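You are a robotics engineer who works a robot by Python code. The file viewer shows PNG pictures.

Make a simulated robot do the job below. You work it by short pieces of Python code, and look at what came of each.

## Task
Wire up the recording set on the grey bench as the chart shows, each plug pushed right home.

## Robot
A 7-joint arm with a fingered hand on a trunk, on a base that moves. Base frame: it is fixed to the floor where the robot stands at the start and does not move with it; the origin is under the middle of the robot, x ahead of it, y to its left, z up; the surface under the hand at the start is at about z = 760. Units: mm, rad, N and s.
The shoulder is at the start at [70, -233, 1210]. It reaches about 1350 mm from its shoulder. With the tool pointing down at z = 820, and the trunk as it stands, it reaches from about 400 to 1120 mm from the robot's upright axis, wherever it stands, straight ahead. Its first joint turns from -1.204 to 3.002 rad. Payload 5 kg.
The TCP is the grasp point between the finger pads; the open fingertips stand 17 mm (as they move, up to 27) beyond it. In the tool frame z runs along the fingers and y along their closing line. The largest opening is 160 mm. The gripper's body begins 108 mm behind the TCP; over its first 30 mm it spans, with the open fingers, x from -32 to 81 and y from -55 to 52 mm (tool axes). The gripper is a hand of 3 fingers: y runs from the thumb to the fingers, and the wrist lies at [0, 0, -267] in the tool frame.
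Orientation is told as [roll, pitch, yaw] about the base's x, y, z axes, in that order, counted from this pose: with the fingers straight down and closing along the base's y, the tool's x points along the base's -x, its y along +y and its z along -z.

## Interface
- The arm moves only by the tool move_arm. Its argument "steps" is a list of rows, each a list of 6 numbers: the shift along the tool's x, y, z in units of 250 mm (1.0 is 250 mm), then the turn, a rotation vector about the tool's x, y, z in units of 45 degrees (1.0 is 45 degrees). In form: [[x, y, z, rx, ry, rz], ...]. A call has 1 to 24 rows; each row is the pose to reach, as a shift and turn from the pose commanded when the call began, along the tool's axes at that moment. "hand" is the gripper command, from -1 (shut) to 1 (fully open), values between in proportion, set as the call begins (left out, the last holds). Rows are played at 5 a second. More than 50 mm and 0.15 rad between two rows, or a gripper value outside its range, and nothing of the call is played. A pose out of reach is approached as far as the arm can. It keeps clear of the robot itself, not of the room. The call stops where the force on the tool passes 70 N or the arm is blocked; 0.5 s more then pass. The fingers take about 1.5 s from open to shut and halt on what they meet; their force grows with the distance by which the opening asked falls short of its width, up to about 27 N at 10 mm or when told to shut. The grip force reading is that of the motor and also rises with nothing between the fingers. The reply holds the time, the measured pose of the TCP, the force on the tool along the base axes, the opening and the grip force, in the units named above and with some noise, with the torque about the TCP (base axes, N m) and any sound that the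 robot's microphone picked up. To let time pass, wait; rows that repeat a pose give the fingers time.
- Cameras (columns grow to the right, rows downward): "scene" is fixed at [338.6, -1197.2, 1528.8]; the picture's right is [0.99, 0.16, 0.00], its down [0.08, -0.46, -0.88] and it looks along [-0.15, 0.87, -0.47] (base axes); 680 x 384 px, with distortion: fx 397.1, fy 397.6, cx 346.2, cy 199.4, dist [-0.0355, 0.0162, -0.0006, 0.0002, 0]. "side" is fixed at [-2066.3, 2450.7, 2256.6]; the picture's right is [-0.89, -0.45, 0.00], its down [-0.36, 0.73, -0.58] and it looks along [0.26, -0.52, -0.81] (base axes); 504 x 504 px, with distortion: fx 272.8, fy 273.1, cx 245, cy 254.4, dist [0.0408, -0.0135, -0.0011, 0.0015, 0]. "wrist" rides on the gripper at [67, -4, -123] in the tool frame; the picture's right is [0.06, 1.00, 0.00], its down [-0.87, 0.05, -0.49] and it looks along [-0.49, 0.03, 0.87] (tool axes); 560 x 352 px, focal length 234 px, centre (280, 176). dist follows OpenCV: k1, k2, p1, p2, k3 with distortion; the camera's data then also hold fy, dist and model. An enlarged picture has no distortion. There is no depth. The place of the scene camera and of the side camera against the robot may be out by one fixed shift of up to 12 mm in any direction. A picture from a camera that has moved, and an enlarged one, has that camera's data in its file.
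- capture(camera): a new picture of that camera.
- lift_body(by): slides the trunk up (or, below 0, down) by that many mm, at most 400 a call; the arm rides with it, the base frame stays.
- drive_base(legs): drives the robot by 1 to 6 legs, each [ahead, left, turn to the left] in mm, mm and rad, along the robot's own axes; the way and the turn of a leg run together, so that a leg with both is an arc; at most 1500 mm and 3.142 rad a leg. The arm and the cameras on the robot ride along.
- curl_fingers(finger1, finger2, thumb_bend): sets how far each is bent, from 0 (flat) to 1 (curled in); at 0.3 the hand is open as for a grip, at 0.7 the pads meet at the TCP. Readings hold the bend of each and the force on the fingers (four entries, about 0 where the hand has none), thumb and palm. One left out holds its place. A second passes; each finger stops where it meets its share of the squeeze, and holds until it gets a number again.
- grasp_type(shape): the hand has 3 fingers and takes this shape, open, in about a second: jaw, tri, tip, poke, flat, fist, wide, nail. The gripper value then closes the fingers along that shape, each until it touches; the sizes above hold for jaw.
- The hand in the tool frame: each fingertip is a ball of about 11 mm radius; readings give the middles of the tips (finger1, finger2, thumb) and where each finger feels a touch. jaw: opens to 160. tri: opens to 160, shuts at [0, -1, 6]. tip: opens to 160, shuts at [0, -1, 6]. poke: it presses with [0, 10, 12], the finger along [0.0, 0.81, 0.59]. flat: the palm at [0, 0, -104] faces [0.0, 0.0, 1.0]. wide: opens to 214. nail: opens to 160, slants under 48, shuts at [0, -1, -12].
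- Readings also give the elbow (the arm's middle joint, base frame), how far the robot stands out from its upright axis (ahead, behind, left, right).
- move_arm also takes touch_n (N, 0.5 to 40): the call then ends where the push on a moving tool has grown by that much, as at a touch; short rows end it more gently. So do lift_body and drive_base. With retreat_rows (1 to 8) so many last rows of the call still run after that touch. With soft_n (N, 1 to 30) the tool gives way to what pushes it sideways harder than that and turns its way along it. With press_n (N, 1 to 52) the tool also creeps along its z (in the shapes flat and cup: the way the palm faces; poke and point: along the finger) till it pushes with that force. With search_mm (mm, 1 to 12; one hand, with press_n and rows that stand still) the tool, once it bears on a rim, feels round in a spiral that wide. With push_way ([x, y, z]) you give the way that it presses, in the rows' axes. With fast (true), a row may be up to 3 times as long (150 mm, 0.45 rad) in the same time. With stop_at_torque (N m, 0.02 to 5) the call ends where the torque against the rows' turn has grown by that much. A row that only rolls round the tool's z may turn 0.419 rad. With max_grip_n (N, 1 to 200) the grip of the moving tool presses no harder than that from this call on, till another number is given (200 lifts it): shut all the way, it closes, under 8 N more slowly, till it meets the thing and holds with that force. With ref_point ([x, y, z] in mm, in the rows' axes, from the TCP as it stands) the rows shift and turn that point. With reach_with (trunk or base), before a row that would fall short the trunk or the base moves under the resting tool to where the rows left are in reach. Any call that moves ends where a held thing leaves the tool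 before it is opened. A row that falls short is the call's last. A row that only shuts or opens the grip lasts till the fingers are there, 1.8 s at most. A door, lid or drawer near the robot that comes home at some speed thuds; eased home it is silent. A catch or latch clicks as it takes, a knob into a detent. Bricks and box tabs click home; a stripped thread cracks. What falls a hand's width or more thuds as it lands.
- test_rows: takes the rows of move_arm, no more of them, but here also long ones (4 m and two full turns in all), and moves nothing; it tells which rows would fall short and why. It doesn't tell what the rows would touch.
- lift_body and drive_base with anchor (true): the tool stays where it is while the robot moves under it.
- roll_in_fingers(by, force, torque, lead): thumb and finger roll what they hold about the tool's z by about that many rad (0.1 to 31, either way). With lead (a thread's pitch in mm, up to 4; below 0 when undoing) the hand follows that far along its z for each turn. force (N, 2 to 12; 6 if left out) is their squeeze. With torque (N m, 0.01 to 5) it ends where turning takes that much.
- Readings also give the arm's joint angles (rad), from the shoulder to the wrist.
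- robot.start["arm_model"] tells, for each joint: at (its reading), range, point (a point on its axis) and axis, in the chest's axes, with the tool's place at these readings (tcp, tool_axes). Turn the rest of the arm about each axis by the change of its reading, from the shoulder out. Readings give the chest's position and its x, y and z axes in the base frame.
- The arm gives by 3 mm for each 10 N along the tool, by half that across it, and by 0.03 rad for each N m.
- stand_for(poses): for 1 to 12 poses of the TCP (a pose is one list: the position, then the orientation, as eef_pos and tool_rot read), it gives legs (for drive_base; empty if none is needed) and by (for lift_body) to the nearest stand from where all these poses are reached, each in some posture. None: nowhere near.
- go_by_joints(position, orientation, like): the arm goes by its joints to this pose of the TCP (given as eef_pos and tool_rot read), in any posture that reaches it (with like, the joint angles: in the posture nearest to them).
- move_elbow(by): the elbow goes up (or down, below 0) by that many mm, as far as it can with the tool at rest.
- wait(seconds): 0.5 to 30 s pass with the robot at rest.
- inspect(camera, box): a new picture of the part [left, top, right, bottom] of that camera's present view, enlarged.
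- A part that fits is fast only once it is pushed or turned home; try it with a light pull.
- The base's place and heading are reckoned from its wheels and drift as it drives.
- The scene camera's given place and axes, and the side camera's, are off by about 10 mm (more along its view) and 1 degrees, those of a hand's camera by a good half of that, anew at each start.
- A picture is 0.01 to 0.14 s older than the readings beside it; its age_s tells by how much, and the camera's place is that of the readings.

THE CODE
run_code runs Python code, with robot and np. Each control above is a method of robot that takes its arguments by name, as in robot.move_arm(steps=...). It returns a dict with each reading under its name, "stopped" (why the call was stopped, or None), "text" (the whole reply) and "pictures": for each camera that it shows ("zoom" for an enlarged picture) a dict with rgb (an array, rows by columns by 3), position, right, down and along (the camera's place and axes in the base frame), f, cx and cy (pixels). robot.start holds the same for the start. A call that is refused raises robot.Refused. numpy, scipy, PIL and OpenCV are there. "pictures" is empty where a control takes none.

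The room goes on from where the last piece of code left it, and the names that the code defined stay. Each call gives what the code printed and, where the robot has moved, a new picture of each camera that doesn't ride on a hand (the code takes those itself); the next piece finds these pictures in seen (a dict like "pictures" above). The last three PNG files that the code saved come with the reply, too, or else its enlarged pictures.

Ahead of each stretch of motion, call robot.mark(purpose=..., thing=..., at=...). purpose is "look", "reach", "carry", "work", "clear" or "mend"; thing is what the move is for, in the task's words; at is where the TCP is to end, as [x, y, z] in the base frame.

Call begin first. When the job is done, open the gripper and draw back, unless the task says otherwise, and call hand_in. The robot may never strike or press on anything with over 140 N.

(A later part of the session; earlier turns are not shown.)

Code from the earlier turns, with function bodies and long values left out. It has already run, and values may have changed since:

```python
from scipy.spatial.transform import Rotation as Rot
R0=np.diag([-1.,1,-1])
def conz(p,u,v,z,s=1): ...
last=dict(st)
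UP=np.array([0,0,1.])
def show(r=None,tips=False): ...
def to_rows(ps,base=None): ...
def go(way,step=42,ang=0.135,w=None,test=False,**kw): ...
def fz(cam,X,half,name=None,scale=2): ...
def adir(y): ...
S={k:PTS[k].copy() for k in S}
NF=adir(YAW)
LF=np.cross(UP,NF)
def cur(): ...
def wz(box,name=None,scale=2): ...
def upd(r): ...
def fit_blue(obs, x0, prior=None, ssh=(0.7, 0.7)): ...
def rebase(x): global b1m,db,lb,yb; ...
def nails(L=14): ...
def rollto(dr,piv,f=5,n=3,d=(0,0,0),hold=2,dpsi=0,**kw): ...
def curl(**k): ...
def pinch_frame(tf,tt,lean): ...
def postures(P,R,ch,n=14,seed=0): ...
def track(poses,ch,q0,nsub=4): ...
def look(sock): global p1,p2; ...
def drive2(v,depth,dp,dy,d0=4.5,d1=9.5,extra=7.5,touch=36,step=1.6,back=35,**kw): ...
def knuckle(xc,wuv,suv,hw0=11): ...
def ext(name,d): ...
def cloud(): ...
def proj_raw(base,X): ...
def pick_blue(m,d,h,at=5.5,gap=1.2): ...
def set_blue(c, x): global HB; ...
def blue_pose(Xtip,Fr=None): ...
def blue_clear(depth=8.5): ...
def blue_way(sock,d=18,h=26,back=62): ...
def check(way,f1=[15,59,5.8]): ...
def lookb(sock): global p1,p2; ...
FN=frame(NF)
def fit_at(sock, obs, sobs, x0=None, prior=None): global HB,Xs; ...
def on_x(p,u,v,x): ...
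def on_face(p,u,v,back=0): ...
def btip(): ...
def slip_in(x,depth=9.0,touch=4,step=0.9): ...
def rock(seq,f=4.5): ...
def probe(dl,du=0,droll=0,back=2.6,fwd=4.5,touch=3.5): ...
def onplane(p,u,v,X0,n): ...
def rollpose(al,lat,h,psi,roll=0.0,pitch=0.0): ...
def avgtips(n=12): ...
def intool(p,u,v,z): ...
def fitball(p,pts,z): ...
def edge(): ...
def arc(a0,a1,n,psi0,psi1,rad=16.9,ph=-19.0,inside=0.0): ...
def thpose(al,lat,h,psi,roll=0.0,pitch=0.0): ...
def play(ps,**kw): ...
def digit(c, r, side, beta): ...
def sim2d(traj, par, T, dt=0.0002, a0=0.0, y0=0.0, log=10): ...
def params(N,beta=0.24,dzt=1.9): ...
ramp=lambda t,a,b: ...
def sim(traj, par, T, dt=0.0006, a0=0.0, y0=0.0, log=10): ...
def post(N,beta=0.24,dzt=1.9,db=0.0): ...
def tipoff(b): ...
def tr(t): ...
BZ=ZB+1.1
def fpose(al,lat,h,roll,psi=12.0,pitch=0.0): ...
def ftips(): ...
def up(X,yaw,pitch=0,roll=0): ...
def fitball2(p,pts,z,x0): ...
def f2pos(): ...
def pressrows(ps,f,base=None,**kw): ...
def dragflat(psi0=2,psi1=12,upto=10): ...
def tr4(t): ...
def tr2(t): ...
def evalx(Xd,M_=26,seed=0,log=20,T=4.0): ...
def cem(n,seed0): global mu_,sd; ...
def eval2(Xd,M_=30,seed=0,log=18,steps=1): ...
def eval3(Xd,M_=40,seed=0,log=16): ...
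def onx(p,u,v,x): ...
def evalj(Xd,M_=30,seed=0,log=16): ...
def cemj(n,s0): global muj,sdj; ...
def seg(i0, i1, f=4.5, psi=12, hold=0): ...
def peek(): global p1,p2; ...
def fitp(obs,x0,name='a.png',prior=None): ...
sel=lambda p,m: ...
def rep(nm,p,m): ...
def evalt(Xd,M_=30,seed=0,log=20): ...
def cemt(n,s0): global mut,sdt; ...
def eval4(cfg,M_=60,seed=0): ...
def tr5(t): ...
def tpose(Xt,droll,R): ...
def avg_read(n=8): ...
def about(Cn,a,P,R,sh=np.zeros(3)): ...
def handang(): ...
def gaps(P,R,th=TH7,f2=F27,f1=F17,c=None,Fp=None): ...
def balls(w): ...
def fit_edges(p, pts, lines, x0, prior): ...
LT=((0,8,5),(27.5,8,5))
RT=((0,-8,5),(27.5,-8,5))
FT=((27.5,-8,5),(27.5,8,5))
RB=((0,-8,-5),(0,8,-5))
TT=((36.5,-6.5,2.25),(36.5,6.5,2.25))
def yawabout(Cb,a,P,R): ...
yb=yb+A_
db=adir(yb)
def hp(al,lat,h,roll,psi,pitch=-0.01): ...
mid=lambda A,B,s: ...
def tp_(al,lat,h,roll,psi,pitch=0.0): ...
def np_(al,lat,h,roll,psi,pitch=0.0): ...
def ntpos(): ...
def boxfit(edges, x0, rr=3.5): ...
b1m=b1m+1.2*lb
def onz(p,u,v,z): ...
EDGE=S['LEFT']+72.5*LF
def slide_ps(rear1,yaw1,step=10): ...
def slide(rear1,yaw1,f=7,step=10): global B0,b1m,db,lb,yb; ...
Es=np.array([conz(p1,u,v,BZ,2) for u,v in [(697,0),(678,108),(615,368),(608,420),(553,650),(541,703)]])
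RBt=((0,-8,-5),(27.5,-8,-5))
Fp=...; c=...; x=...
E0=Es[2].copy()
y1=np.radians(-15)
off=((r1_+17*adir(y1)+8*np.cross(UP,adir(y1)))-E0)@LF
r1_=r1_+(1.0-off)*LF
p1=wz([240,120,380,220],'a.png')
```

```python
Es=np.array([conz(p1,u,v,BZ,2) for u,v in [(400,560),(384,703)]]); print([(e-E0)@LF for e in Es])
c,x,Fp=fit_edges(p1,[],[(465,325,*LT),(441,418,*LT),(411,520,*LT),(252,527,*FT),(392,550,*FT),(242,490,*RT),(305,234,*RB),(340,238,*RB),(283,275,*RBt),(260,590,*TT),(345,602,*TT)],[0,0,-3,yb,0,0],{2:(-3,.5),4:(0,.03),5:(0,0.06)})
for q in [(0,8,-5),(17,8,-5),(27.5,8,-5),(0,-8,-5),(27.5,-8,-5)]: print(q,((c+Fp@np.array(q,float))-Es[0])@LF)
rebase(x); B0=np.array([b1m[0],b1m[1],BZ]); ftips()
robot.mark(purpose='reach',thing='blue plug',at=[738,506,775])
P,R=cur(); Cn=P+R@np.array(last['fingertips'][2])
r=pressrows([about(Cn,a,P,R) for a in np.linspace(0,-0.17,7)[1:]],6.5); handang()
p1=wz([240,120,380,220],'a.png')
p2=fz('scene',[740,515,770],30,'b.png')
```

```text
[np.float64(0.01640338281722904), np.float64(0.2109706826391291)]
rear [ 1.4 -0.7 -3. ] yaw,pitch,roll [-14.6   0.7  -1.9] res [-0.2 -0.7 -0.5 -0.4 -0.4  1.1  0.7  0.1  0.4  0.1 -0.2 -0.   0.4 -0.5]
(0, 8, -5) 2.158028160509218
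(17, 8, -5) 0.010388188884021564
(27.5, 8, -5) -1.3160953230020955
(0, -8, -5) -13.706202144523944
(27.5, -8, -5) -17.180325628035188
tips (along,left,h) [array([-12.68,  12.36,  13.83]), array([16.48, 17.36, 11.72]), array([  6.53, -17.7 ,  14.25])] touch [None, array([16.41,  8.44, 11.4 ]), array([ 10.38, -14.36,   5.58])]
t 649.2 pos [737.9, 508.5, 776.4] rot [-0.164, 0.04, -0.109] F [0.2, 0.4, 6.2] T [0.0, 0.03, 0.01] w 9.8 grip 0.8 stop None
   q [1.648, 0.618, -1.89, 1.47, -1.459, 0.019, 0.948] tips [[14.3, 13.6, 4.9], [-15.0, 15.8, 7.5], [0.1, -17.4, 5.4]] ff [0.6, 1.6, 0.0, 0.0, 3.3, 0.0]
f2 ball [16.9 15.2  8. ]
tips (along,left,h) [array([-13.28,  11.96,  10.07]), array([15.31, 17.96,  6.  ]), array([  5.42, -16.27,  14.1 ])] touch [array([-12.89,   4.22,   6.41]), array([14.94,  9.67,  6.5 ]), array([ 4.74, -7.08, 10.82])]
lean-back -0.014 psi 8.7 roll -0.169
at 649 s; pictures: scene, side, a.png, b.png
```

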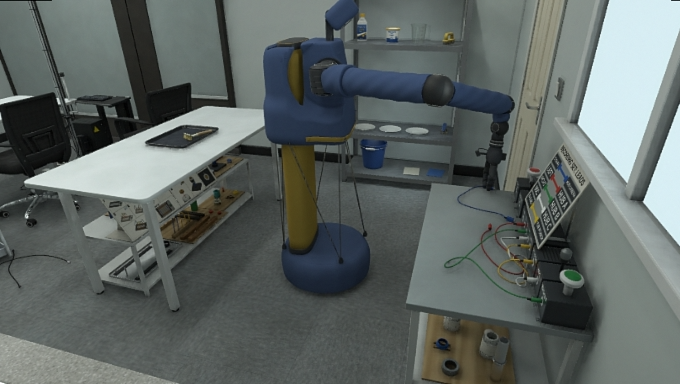

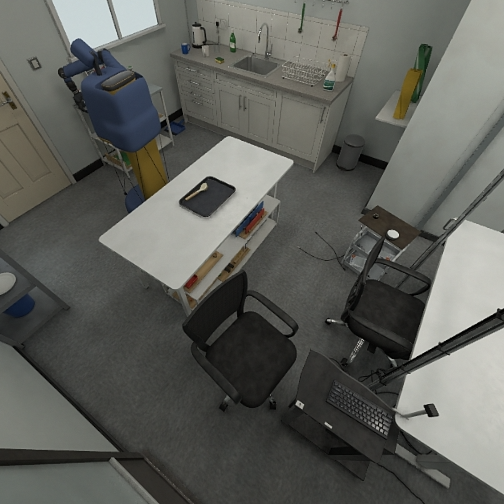

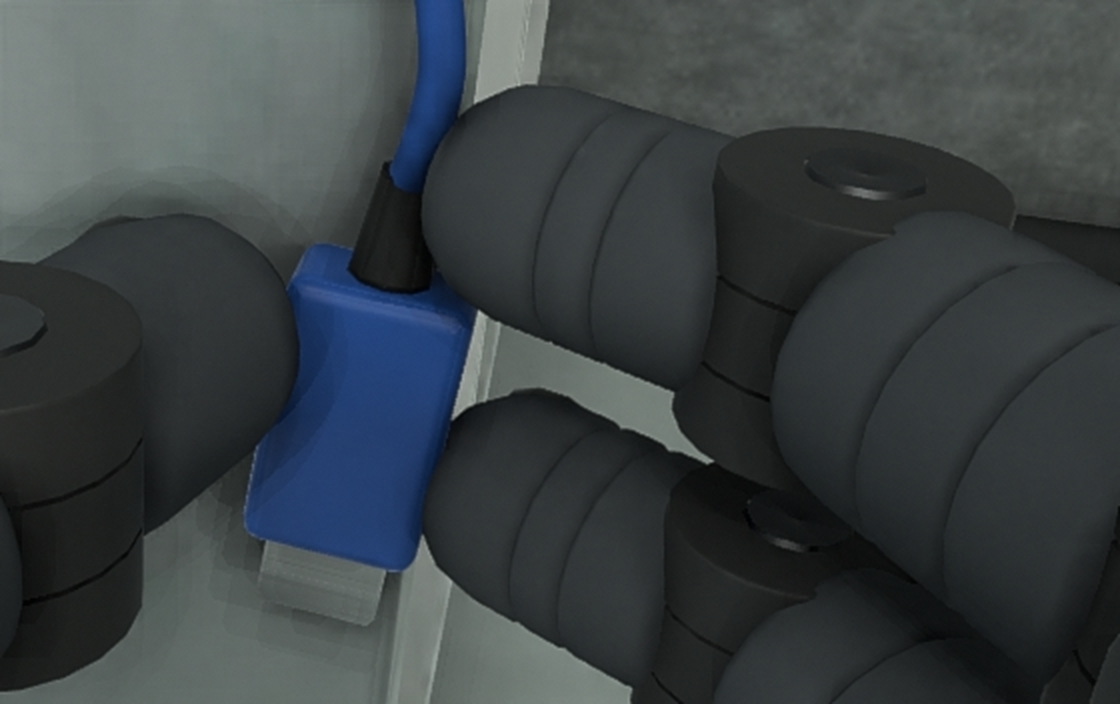

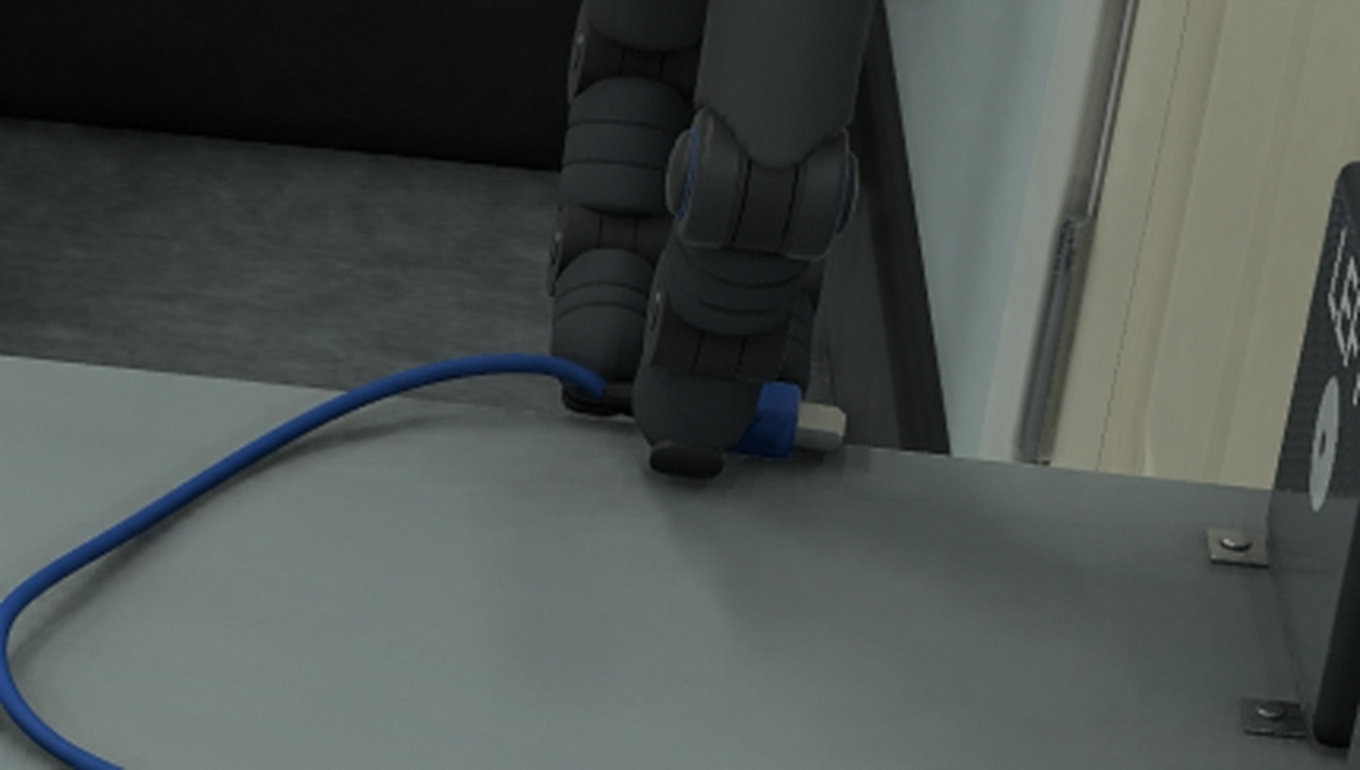

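```python
Es=np.array([conz(p1,u,v,BZ,2) for u,v in [(398,640),(388,703),(476,70),(486,0)]]); print([(e-E0)@LF for e in Es])
c,x,Fp=fit_edges(p1,[],[(472,335,*LT),(450,415,*LT),(418,540,*LT),(262,540,*FT),(400,571,*FT),(249,505,*RT),(291,285,*RT),(318,244,*RB),(350,249,*RB),(272,603,*TT),(360,625,*TT)],[0,0,-3,yb,0,0],{2:(-3,.5),4:(0,.03),5:(0,0.06)})
for q in [(0,8,-5),(17,8,-5),(27.5,8,-5),(0,-8,-5),(27.5,-8,-5)]: print(q,((c+Fp@np.array(q,float))-E0)@LF)
P,R=cur(); print('balls in plug frame',[(Fp.T@(P+R@np.array(t)-c)).round(1) for t in last['fingertips']])
rebase(x); B0=np.array([b1m[0],b1m[1],BZ]); ftips()
```

```text
[np.float64(0.14887002887955886), np.float64(-0.05707111163702485), np.float64(0.5918489123792083), np.float64(0.6723368264042953)]
rear [-1.4  0.9 -3. ] yaw,pitch,roll [-13.1   1.   -1.8] res [-0.7 -0.3 -0.2 -0.3 -0.6  0.6  0.6  0.7  0.2 -0.3  0.  -0.1  0.6 -0.5]
(0, 8, -5) 3.306911807925474
(17, 8, -5) 1.614956381370129
(27.5, 8, -5) 0.5699250884977105
(0, -8, -5) -12.606947123370972
(27.5, -8, -5) -15.34393384279875
balls in plug frame [array([-11.7,  11.2,   5.3]), array([17.2, 16.5,  2. ]), array([  6.2, -17.7,   8.8])]
tips (along,left,h) [array([-11.57,  11.35,  10.07]), array([17.17, 16.57,  6.  ]), array([  6.37, -17.38,  14.1 ])] touch [array([-11.39,   3.6 ,   6.41]), array([16.58,  8.3 ,  6.5 ]), array([ 5.93, -8.17, 10.82])]
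at 649 s; pictures: a.png
```

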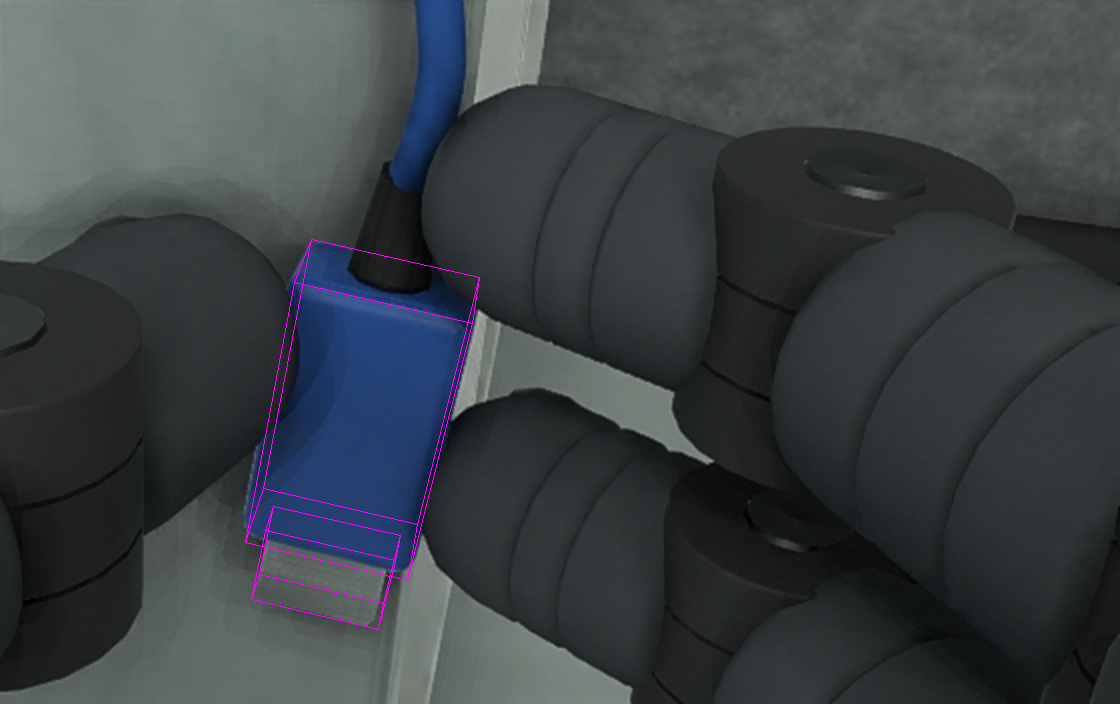

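```python
def tilt_ps(n,roll=0,lean=0,yaw=0,sh=np.zeros(3),Cn=None,axis=None):
    P,R=cur(); Cn=P+R@np.array(last['fingertips'][2]) if Cn is None else Cn; axis=db if axis is None else axis; ps=[]
    for s in np.arange(1,n+1)/n:
        Q=(Rot.from_rotvec(UP*yaw*s)*Rot.from_rotvec(axis*roll*s)*Rot.from_rotvec(-np.cross(UP,axis)*lean*s)).as_matrix()
        ps.append((Cn+Q@(P-Cn)+np.array(sh)*s,Q@R))
    return ps
r=pressrows(tilt_ps(6,roll=-0.12,lean=0.11,yaw=0.04,sh=1.5*LF),6.5); handang()
p1=wz([240,120,380,220],'a.png')
p2=fz('scene',[740,515,770],30,'b.png')
```

```text
t 650.9 pos [736.4, 509.9, 774.0] rot [-0.299, -0.051, -0.067] F [-0.6, -0.4, 4.7] T [-0.01, -0.01, -0.02] w 9.9 grip 0.5 stop None
   q [1.66, 0.578, -1.936, 1.532, -1.485, -0.117, 1.03] tips [[15.1, 15.1, 5.7], [-15.0, 15.8, 7.5], [0.5, -18.8, 6.1]] ff [1.1, 1.7, 0.0, 0.0, 3.9, 0.1]
f2 ball [17.6 14.6  5.7]
tips (along,left,h) [array([-13.58,  12.15,   3.65]), array([16.16, 17.17,  3.26]), array([  5.58, -17.66,  13.98])] touch [array([-12.26,   2.38,   3.22]), array([16.28,  9.27,  4.35]), array([ 5.16, -8.48, 10.7 ])]
lean-back 0.096 psi 8.1 roll -0.288
at 651 s; pictures: scene, side, a.png, b.png
```

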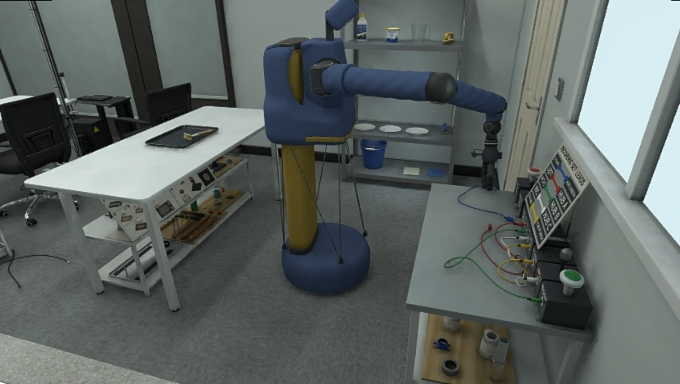

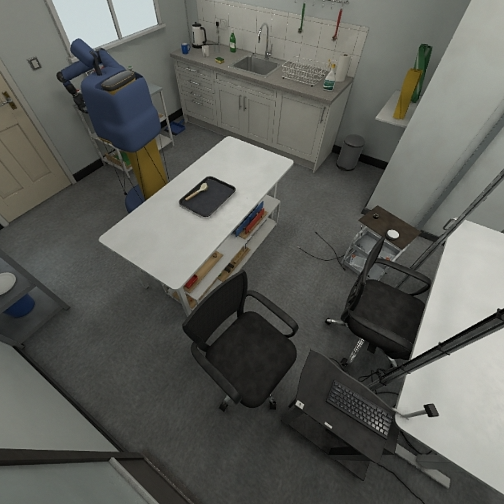

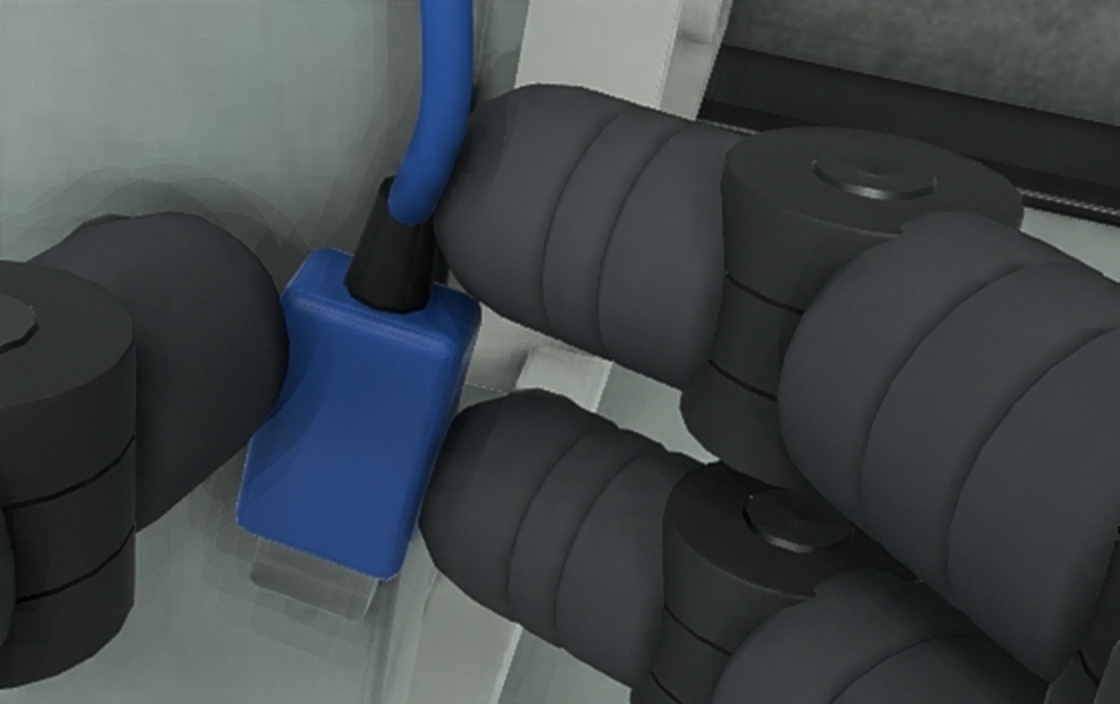

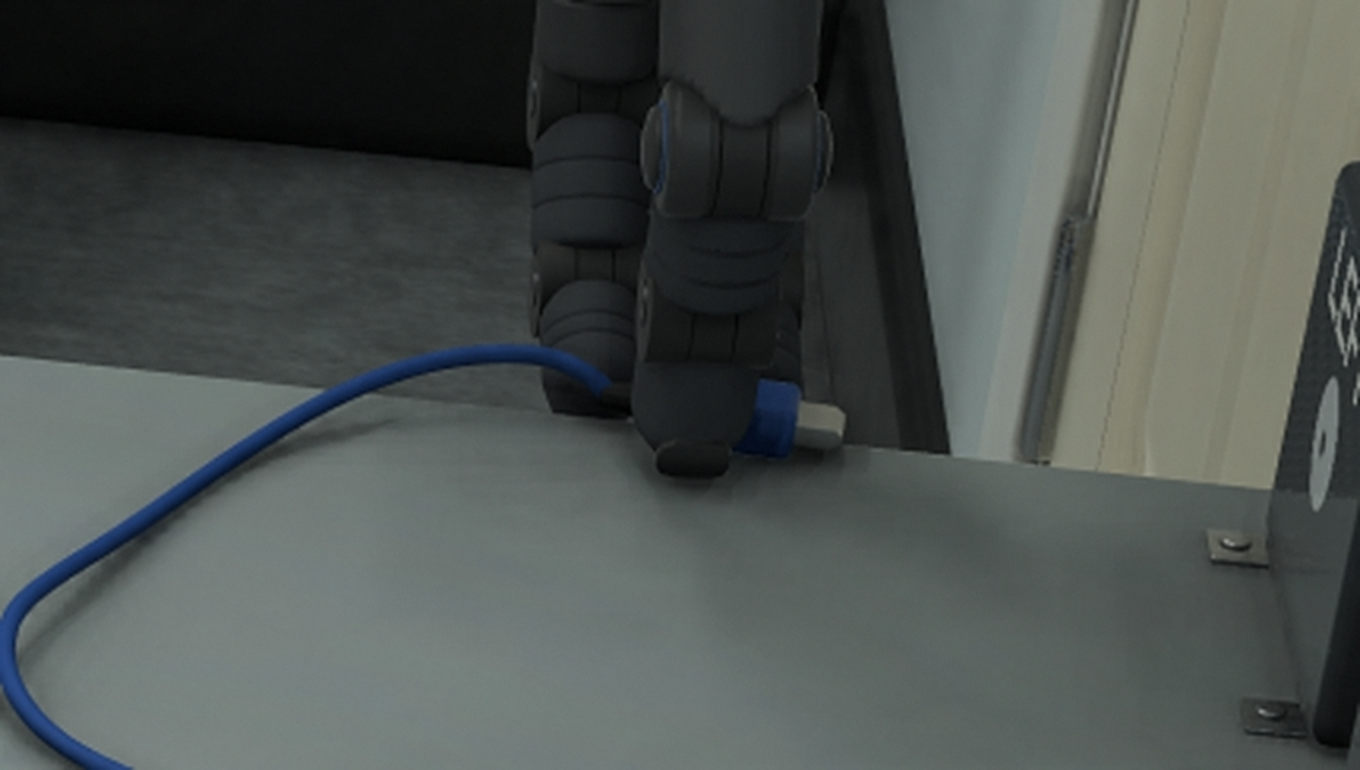

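```python
Es=np.array([conz(p1,u,v,BZ,2) for u,v in [(383,650),(376,703),(476,60),(484,0)]]); print([(e-E0)@LF for e in Es])
c,x,Fp=fit_edges(p1,[],[(250,532,*FT),(380,579,*FT),(242,490,*RT),(284,295,*RT),(330,249,*RB),(350,253,*RB),(468,293,*RB),(262,586,*TT),(355,618,*TT),(476,340,(0,8,-5),(27.5,8,-5)),(400,565,*LT)],[0,0,-3,yb,0,0],{2:(-3,.5),4:(0,.03),5:(0,0.06)})
for q in [(0,8,-5),(17,8,-5),(27.5,8,-5),(0,-8,-5),(27.5,-8,-5)]: print(q,((c+Fp@np.array(q,float))-E0)@LF)
P,R=cur(); print('balls in plug frame',[(Fp.T@(P+R@np.array(t)-c)).round(1) for t in last['fingertips']])
print('balls rel edge',[(FN.T@(P+R@np.array(t)-E0)).round(1) for t in last['fingertips']])
rebase(x); B0=np.array([b1m[0],b1m[1],BZ])
```

```text
[np.float64(-0.25660033349028016), np.float64(-0.08649328410796411), np.float64(-0.4549779725473767), np.float64(-0.5909759693673017)]
rear [ 0.   0.4 -3. ] yaw,pitch,roll [-12.8   1.8  -0. ] res [ 0.1 -0.   0.8  0.2  0.6  0.   0.1 -0.3 -0.7 -0.6 -0.4 -0.1  1.1 -0. ]
(0, 8, -5) 3.8380573157115765
(17, 8, -5) 2.2454630094260315
(27.5, 8, -5) 1.2618018202497274
(0, -8, -5) -12.091533110797148
(27.5, -8, -5) -14.667788606258997
balls in plug frame [array([-13.5,  11.9,  -1.6]), array([16.3, 16.7, -1.1]), array([  5.2, -18.1,   9.3])]
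balls rel edge [array([-22.4,   8.9,   3.7]), array([ 7.7, 11. ,  3.3]), array([ -6.3, -22.6,  14. ])]
at 651 s; pictures: a.png
```

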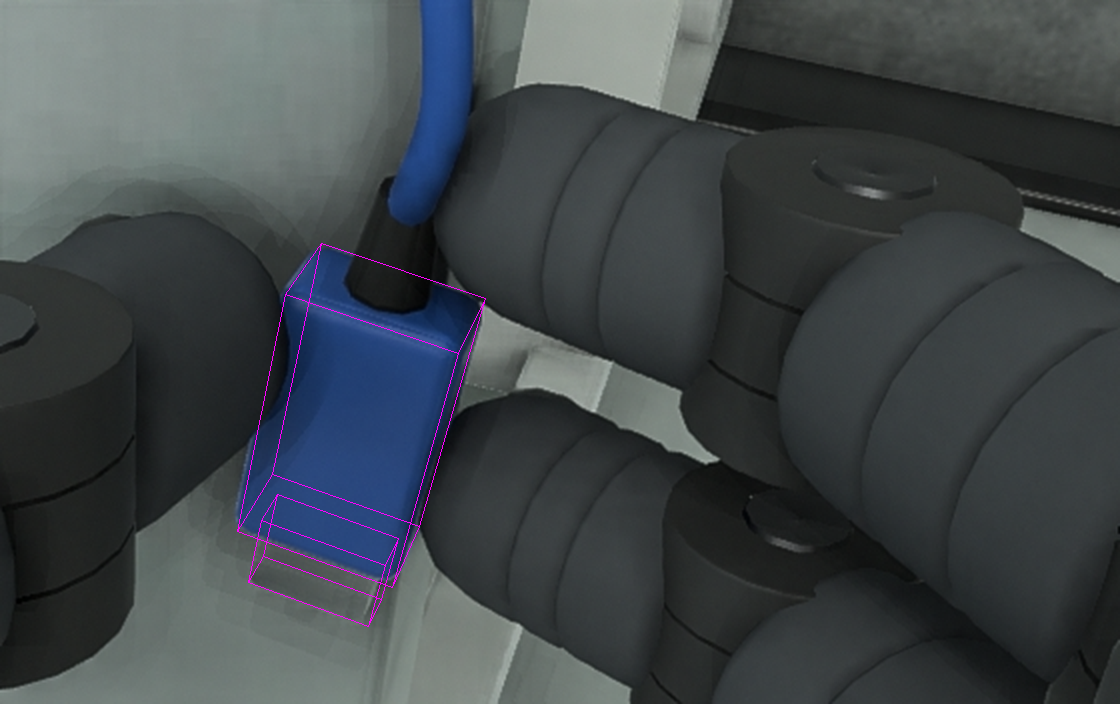

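```python
P,R=cur(); Cn=P+R@np.array(last['fingertips'][2])
r=pressrows(tilt_ps(5,roll=-0.035,yaw=0.04,sh=7.0*LF),6.0); handang()
P,R=cur(); print('balls rel edge',[(FN.T@(P+R@np.array(t)-E0)).round(1) for t in last['fingertips']])
p1=wz([240,120,380,220],'a.png')
p2=fz('scene',[740,515,770],30,'b.png')
```

```text
t 652.1 pos [736.2, 515.9, 771.4] rot [-0.337, -0.045, -0.026] F [-0.3, -1.6, 4.4] T [-0.11, 0.01, 0.0] w 9.8 grip 0.4 stop None
   q [1.674, 0.545, -1.972, 1.531, -1.489, -0.122, 1.021] tips [[15.1, 15.1, 5.7], [-15.0, 15.8, 7.5], [0.5, -18.8, 6.1]] ff [0.4, 1.1, 0.0, 0.0, 4.8, 0.0]
f2 ball [16.  20.3  2.9]
tips (along,left,h) [array([-15.08,  16.69,   0.88]), array([14.48, 22.65,  0.31]), array([  5.02, -12.05,  12.39])] touch [array([-13.08,   7.77,   4.74]), array([14.7 , 13.44,  2.16]), array([  2.91, -11.1 ,   5.25])]
lean-back 0.107 psi 9.8 roll -0.324
balls rel edge [array([-23.5,  13.9,   0.9]), array([ 6.5, 17.1,  0.3]), array([ -6.2, -16.6,  12.4])]
at 652 s; pictures: scene, side, a.png, b.png
```

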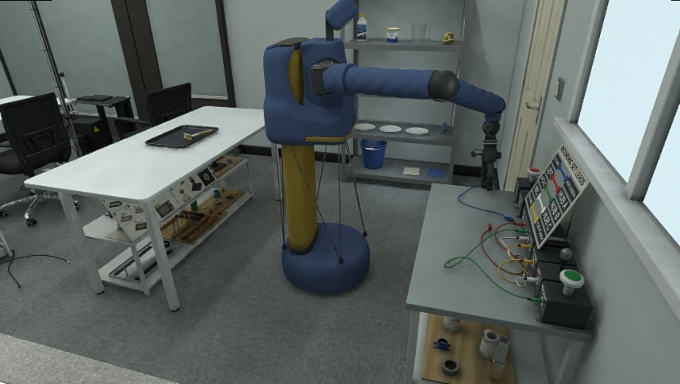

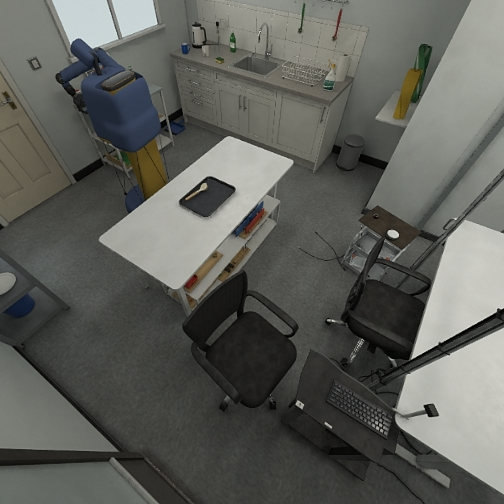

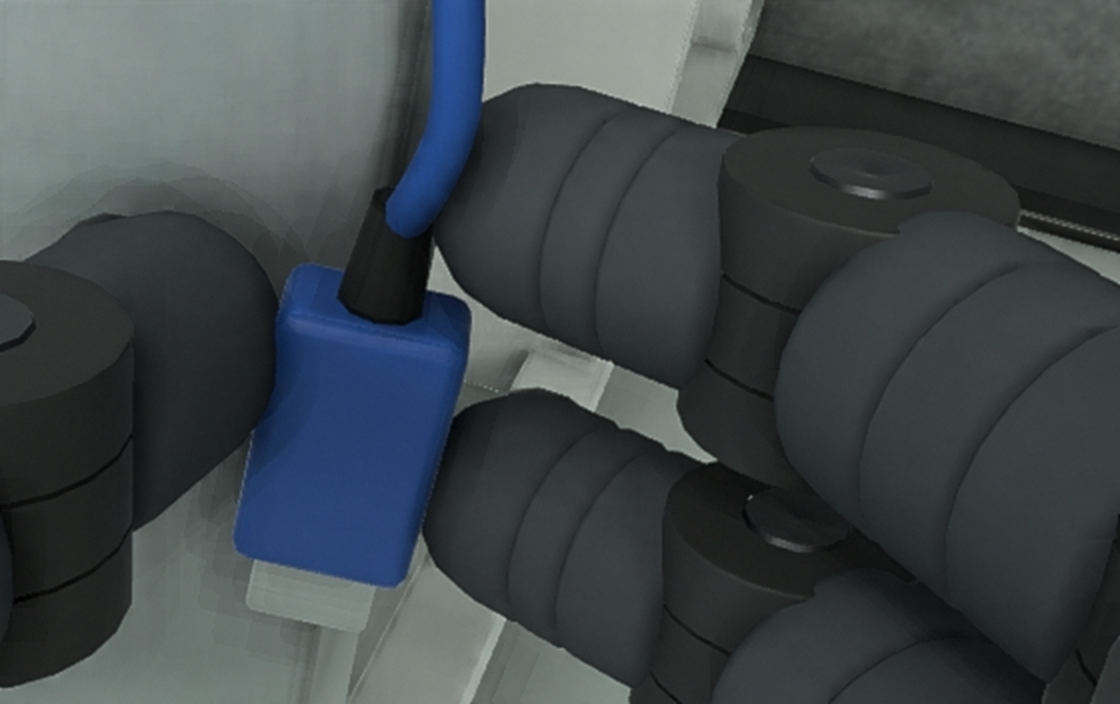

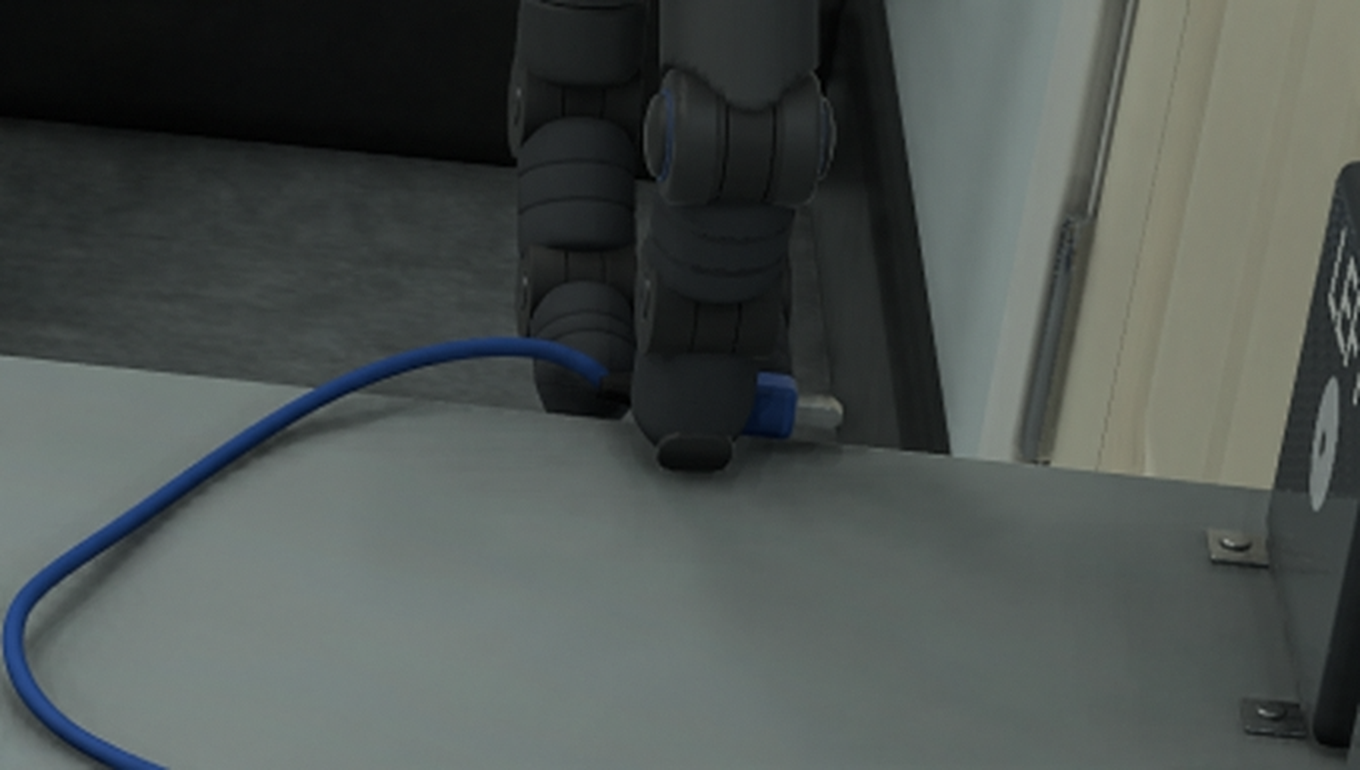

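```python
LBt=((0,8,-5),(27.5,8,-5))
def inhand(c,Fp):
    P,R=cur(); print('balls in plug frame',[(Fp.T@(P+R@np.array(t)-c)).round(1) for t in last['fingertips']],'touch',[None if t is None else (Fp.T@(P+R@np.array(t)-c)).round(1) for t in last['touch']])
c,x,Fp=fit_edges(p1,[],[(246,558,*FT),(392,586,*FT),(238,520,*RT),(252,440,*RT),(277,325,*RT),(305,265,*RB),(335,269,*RB),(455,295,*RB),(256,610,*TT),(352,631,*TT),(468,345,*LBt),(405,570,*LT),(300,325,(0,-8,5),(0,8,5)),(435,352,(0,-8,5),(0,8,5))],[0,6,-3,yb,0,-0.2],{2:(-3.3,1.0),4:(0,.03),5:(-0.2,0.2)})
for q in [(0,8,-5),(27.5,8,-5),(0,-8,-5),(27.5,-8,-5)]: print(q,FN.T@((c+Fp@np.array(q,float))-E0))
inhand(c,Fp)
```

```text
rear [-0.9  5.3 -3.2] yaw,pitch,roll [ -9.8   1.5 -11. ] res [ 0.3 -1.2  0.8  1.   0.1  0.9  0.2 -0.3  0.1 -0.4 -1.8 -0.1  0.6 -0.5  0.1  0.9  0. ]
(0, 8, -5) [-10.36   8.13  -1.72]
(27.5, 8, -5) [17.11  6.98 -2.45]
(0, -8, -5) [-10.93  -7.57   1.32]
(27.5, -8, -5) [16.53 -8.71  0.59]
balls in plug frame [array([-13.4,  12.7,  -1.8]), array([16.4, 17. , -0.8]), array([  4.8, -18.8,   4.3])] touch [array([-12. ,   3.1,   0.3]), array([16.1,  7.6, -0.7]), array([  2.9, -16.4,  -2.5])]
at 652 s; pictures: a.png
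```

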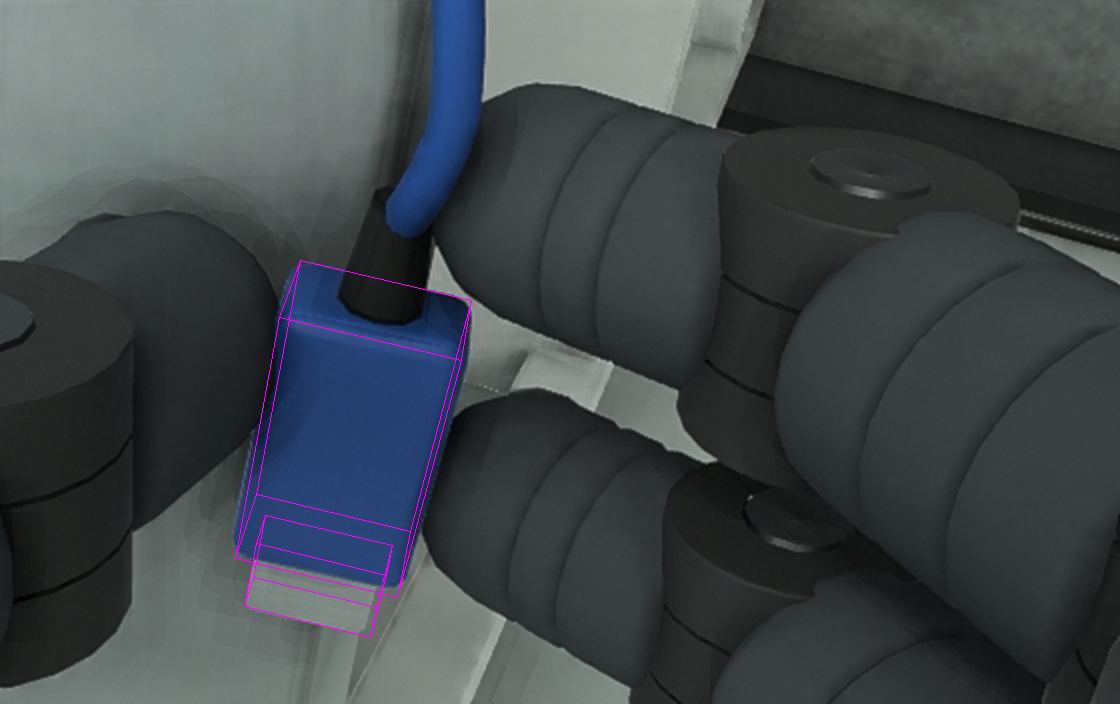

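```python
rebase(x); B0=np.array([b1m[0],b1m[1],BZ])
ps=tilt_ps(4,roll=-0.07,sh=1.8*LF,axis=NF); ps+= [ps[-1]]*3
r=pressrows(ps,6.0,hand=-1,max_grip_n=4); handang()
P,R=cur(); print('balls rel edge',[(FN.T@(P+R@np.array(t)-E0)).round(1) for t in last['fingertips']])
p1=wz([240,120,380,220],'a.png')
p2=fz('scene',[740,515,770],30,'b.png')
```

```text
t 653.7 pos [736.5, 519.7, 769.4] rot [-0.41, -0.045, -0.017] F [0.8, 0.5, 7.0] T [-0.06, 0.03, 0.04] w 11.0 grip 3.7 stop None
   q [1.703, 0.485, -2.054, 1.52, -1.487, -0.11, 1.056] tips [[14.7, 14.5, 5.6], [-14.7, 15.7, 5.6], [0.1, -18.0, 4.8]] ff [1.4, 2.8, 0.0, 0.0, 8.1, 0.0]
f2 ball [16.6 16.8  0.2]
tips (along,left,h) [array([-14.08,  14.05,  -1.58]), array([14.8 , 19.6 , -0.75]), array([  4.22, -12.98,  12.73])] touch [array([-13.32,   5.65,   3.37]), array([14.85, 12.57,  2.01]), array([ 2.89, -9.76,  6.42])]
lean-back 0.101 psi 7.0 roll -0.400
balls rel edge [array([-24. ,  15.8,  -1.6]), array([ 5.1, 20.2, -0.8]), array([ -6.8, -11.9,  12.7])]
at 654 s; pictures: scene, side, a.png, b.png
```

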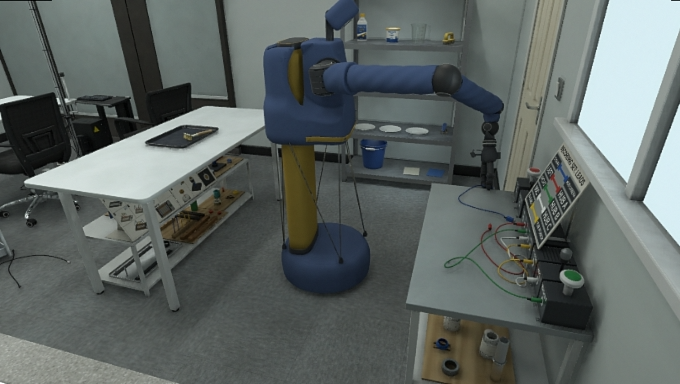

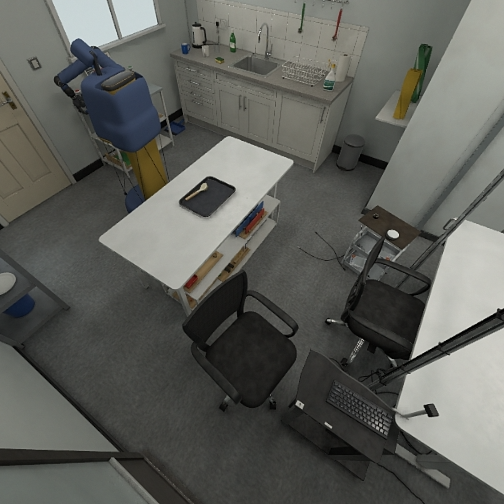

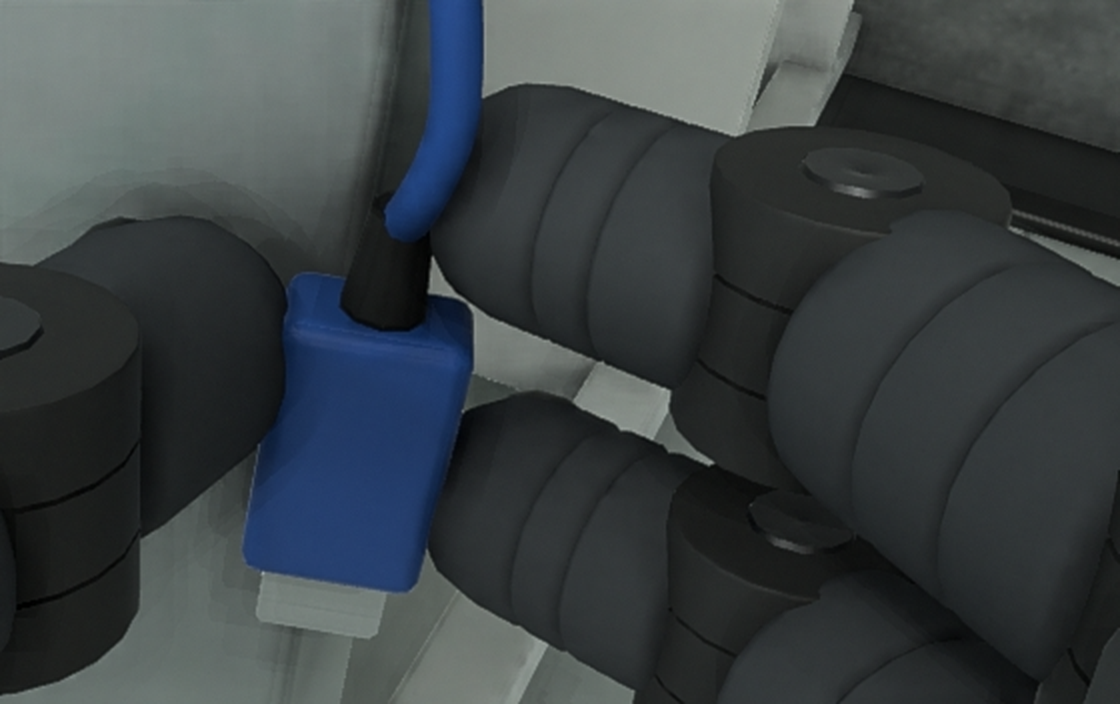

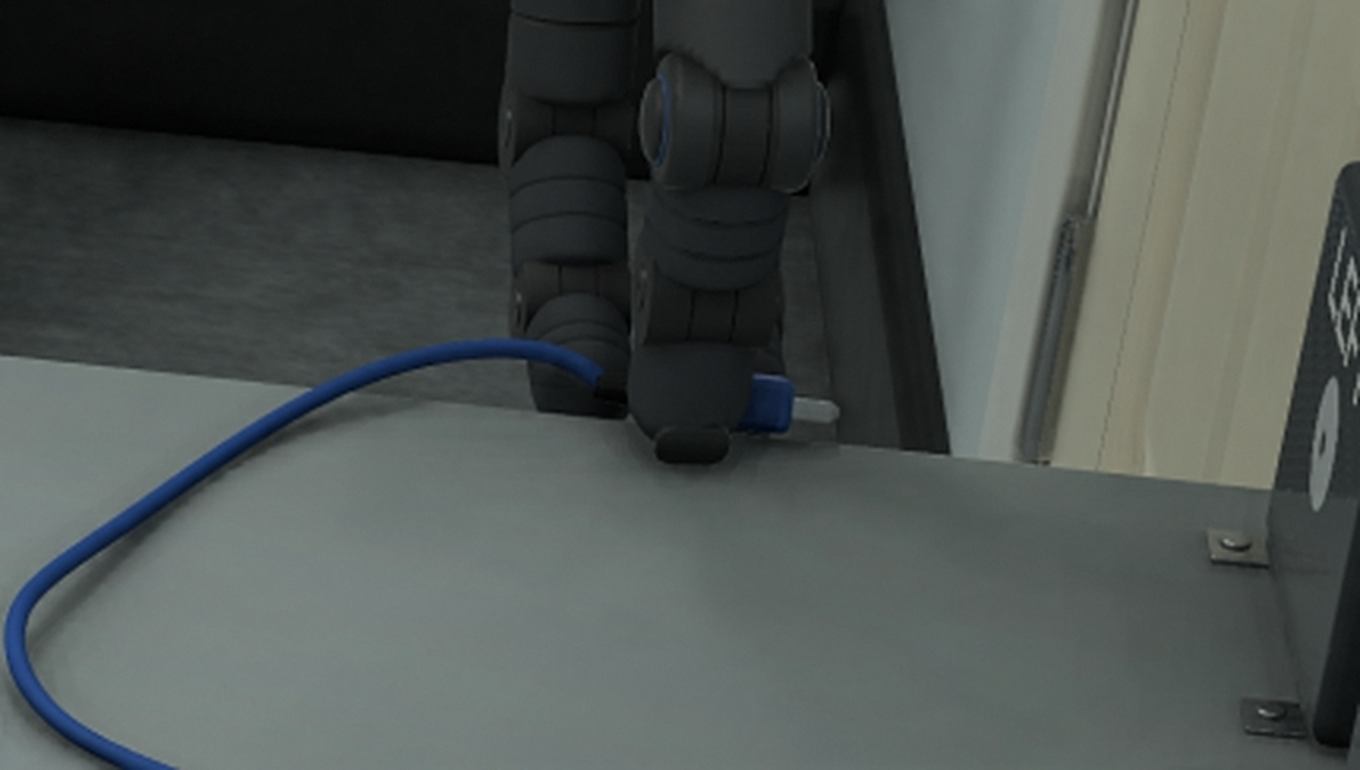

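```python
c,x,Fp=fit_edges(p1,[],[(256,569,*FT),(405,592,*FT),(246,530,*RT),(258,450,*RT),(285,335,*RT),(302,273,*RB),(335,277,*RB),(455,297,*RB),(268,622,*TT),(368,638,*TT),(471,375,*LT),(440,500,*LT),(419,575,*LT),(305,333,(0,-8,5),(0,8,5)),(445,352,(0,-8,5),(0,8,5))],[0,3,-3,yb,0,-0.35],{2:(-4,1.5),4:(0,.03),5:(-0.35,0.2)})
for q in [(0,8,-5),(27.5,8,-5),(0,-8,-5),(27.5,-8,-5)]: print(q,FN.T@((c+Fp@np.array(q,float))-E0))
inhand(c,Fp)
```

```text
rear [-1.5  3.5 -3.7] yaw,pitch,roll [ -9.2   0.9 -21.9] res [-0.5 -0.4  0.9  1.4  0.1  0.8  0.4  0.5 -0.3 -0.1 -0.7 -1.  -0.8  0.1 -0.7  0.2  0.5 -0.2]
(0, 8, -5) [-11.79  10.32  -3.42]
(27.5, 8, -5) [15.7   9.46 -3.85]
(0, -8, -5) [-12.15  -4.52   2.55]
(27.5, -8, -5) [15.33 -5.38  2.11]
balls in plug frame [array([-12.4,  12.2,  -1.6]), array([16.6, 16.6,  1.6]), array([  5.4, -18.5,   1.8])] touch [array([-11.8,   2.5,  -0.1]), array([16.5,  9. ,  1.5]), array([  4.2, -13.2,  -2.8])]
at 654 s; pictures: a.png
```

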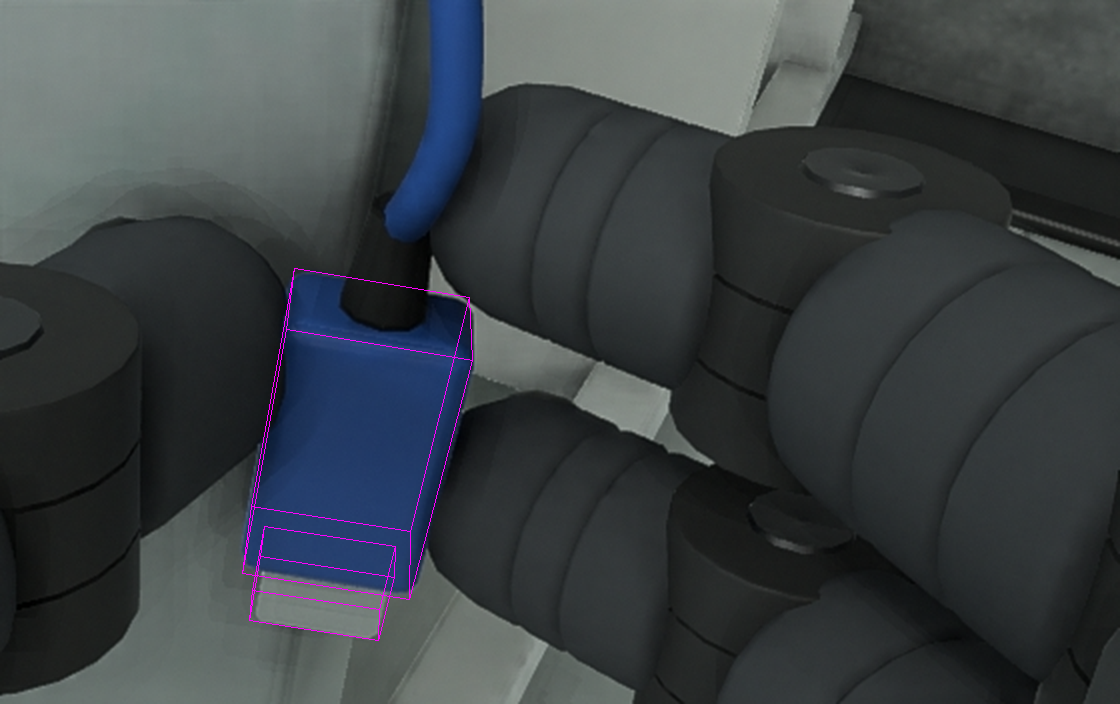

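```python
P,R=cur(); HB={'R':R.T@Fp,'tip':R.T@(c+36.5*Fp[:,0]-P)}
Xc=S['CAM'].copy(); pre=blue_pose(Xc-16*NF); print('pre',pre[0], Rot.from_matrix(pre[1]@R0.T).as_euler('xyz'))
robot.mark(purpose='carry',thing='blue plug to CAMERA',at=[float(v) for v in pre[0]])
r=upd(robot.move_arm(steps=to_rows([(P,R)]*3),hand=-1,max_grip_n=9)); show()
tip0=c+36.5*Fp[:,0]
lowp=blue_pose([772,462,785])
way=[(P+[0,0,9],R),(P+[0,-14,19],mid((P,R),lowp,0.35)[1]),lowp]
r=go(way,step=9,ang=0.07)
p1=wz([240,120,380,220],'a.png')
```

```text
pre [772.94 309.99 807.49] [-0.03 -0.11 -0.02]
t 654.4 pos [736.6, 519.5, 769.3] rot [-0.41, -0.044, -0.018] F [0.5, 1.3, 7.3] T [-0.09, 0.03, 0.02] w 10.1 grip 9.3 stop None
   q [1.714, 0.478, -2.08, 1.52, -1.47, -0.098, 1.059] tips [[15.2, 12.5, 5.9], [-14.7, 15.7, 5.6], [0.5, -17.2, 4.8]] ff [3.6, 4.8, 0.0, 0.1, 13.0, 0.0]
t 656.6 pos [736.5, 452.9, 788.1] rot [-0.029, -0.106, -0.018] F [-0.5, 0.1, 0.7] T [-0.01, -0.01, 0.0] w 10.2 grip 8.8 stop None
   q [1.796, 0.784, -2.093, 1.634, -1.154, 0.031, 0.855] tips [[14.7, 14.5, 6.4], [-14.7, 15.7, 5.6], [0.5, -17.2, 4.8]] ff [3.7, 5.0, 0.0, 0.1, 9.3, 0.0]
at 657 s; pictures: scene, side, a.png
```

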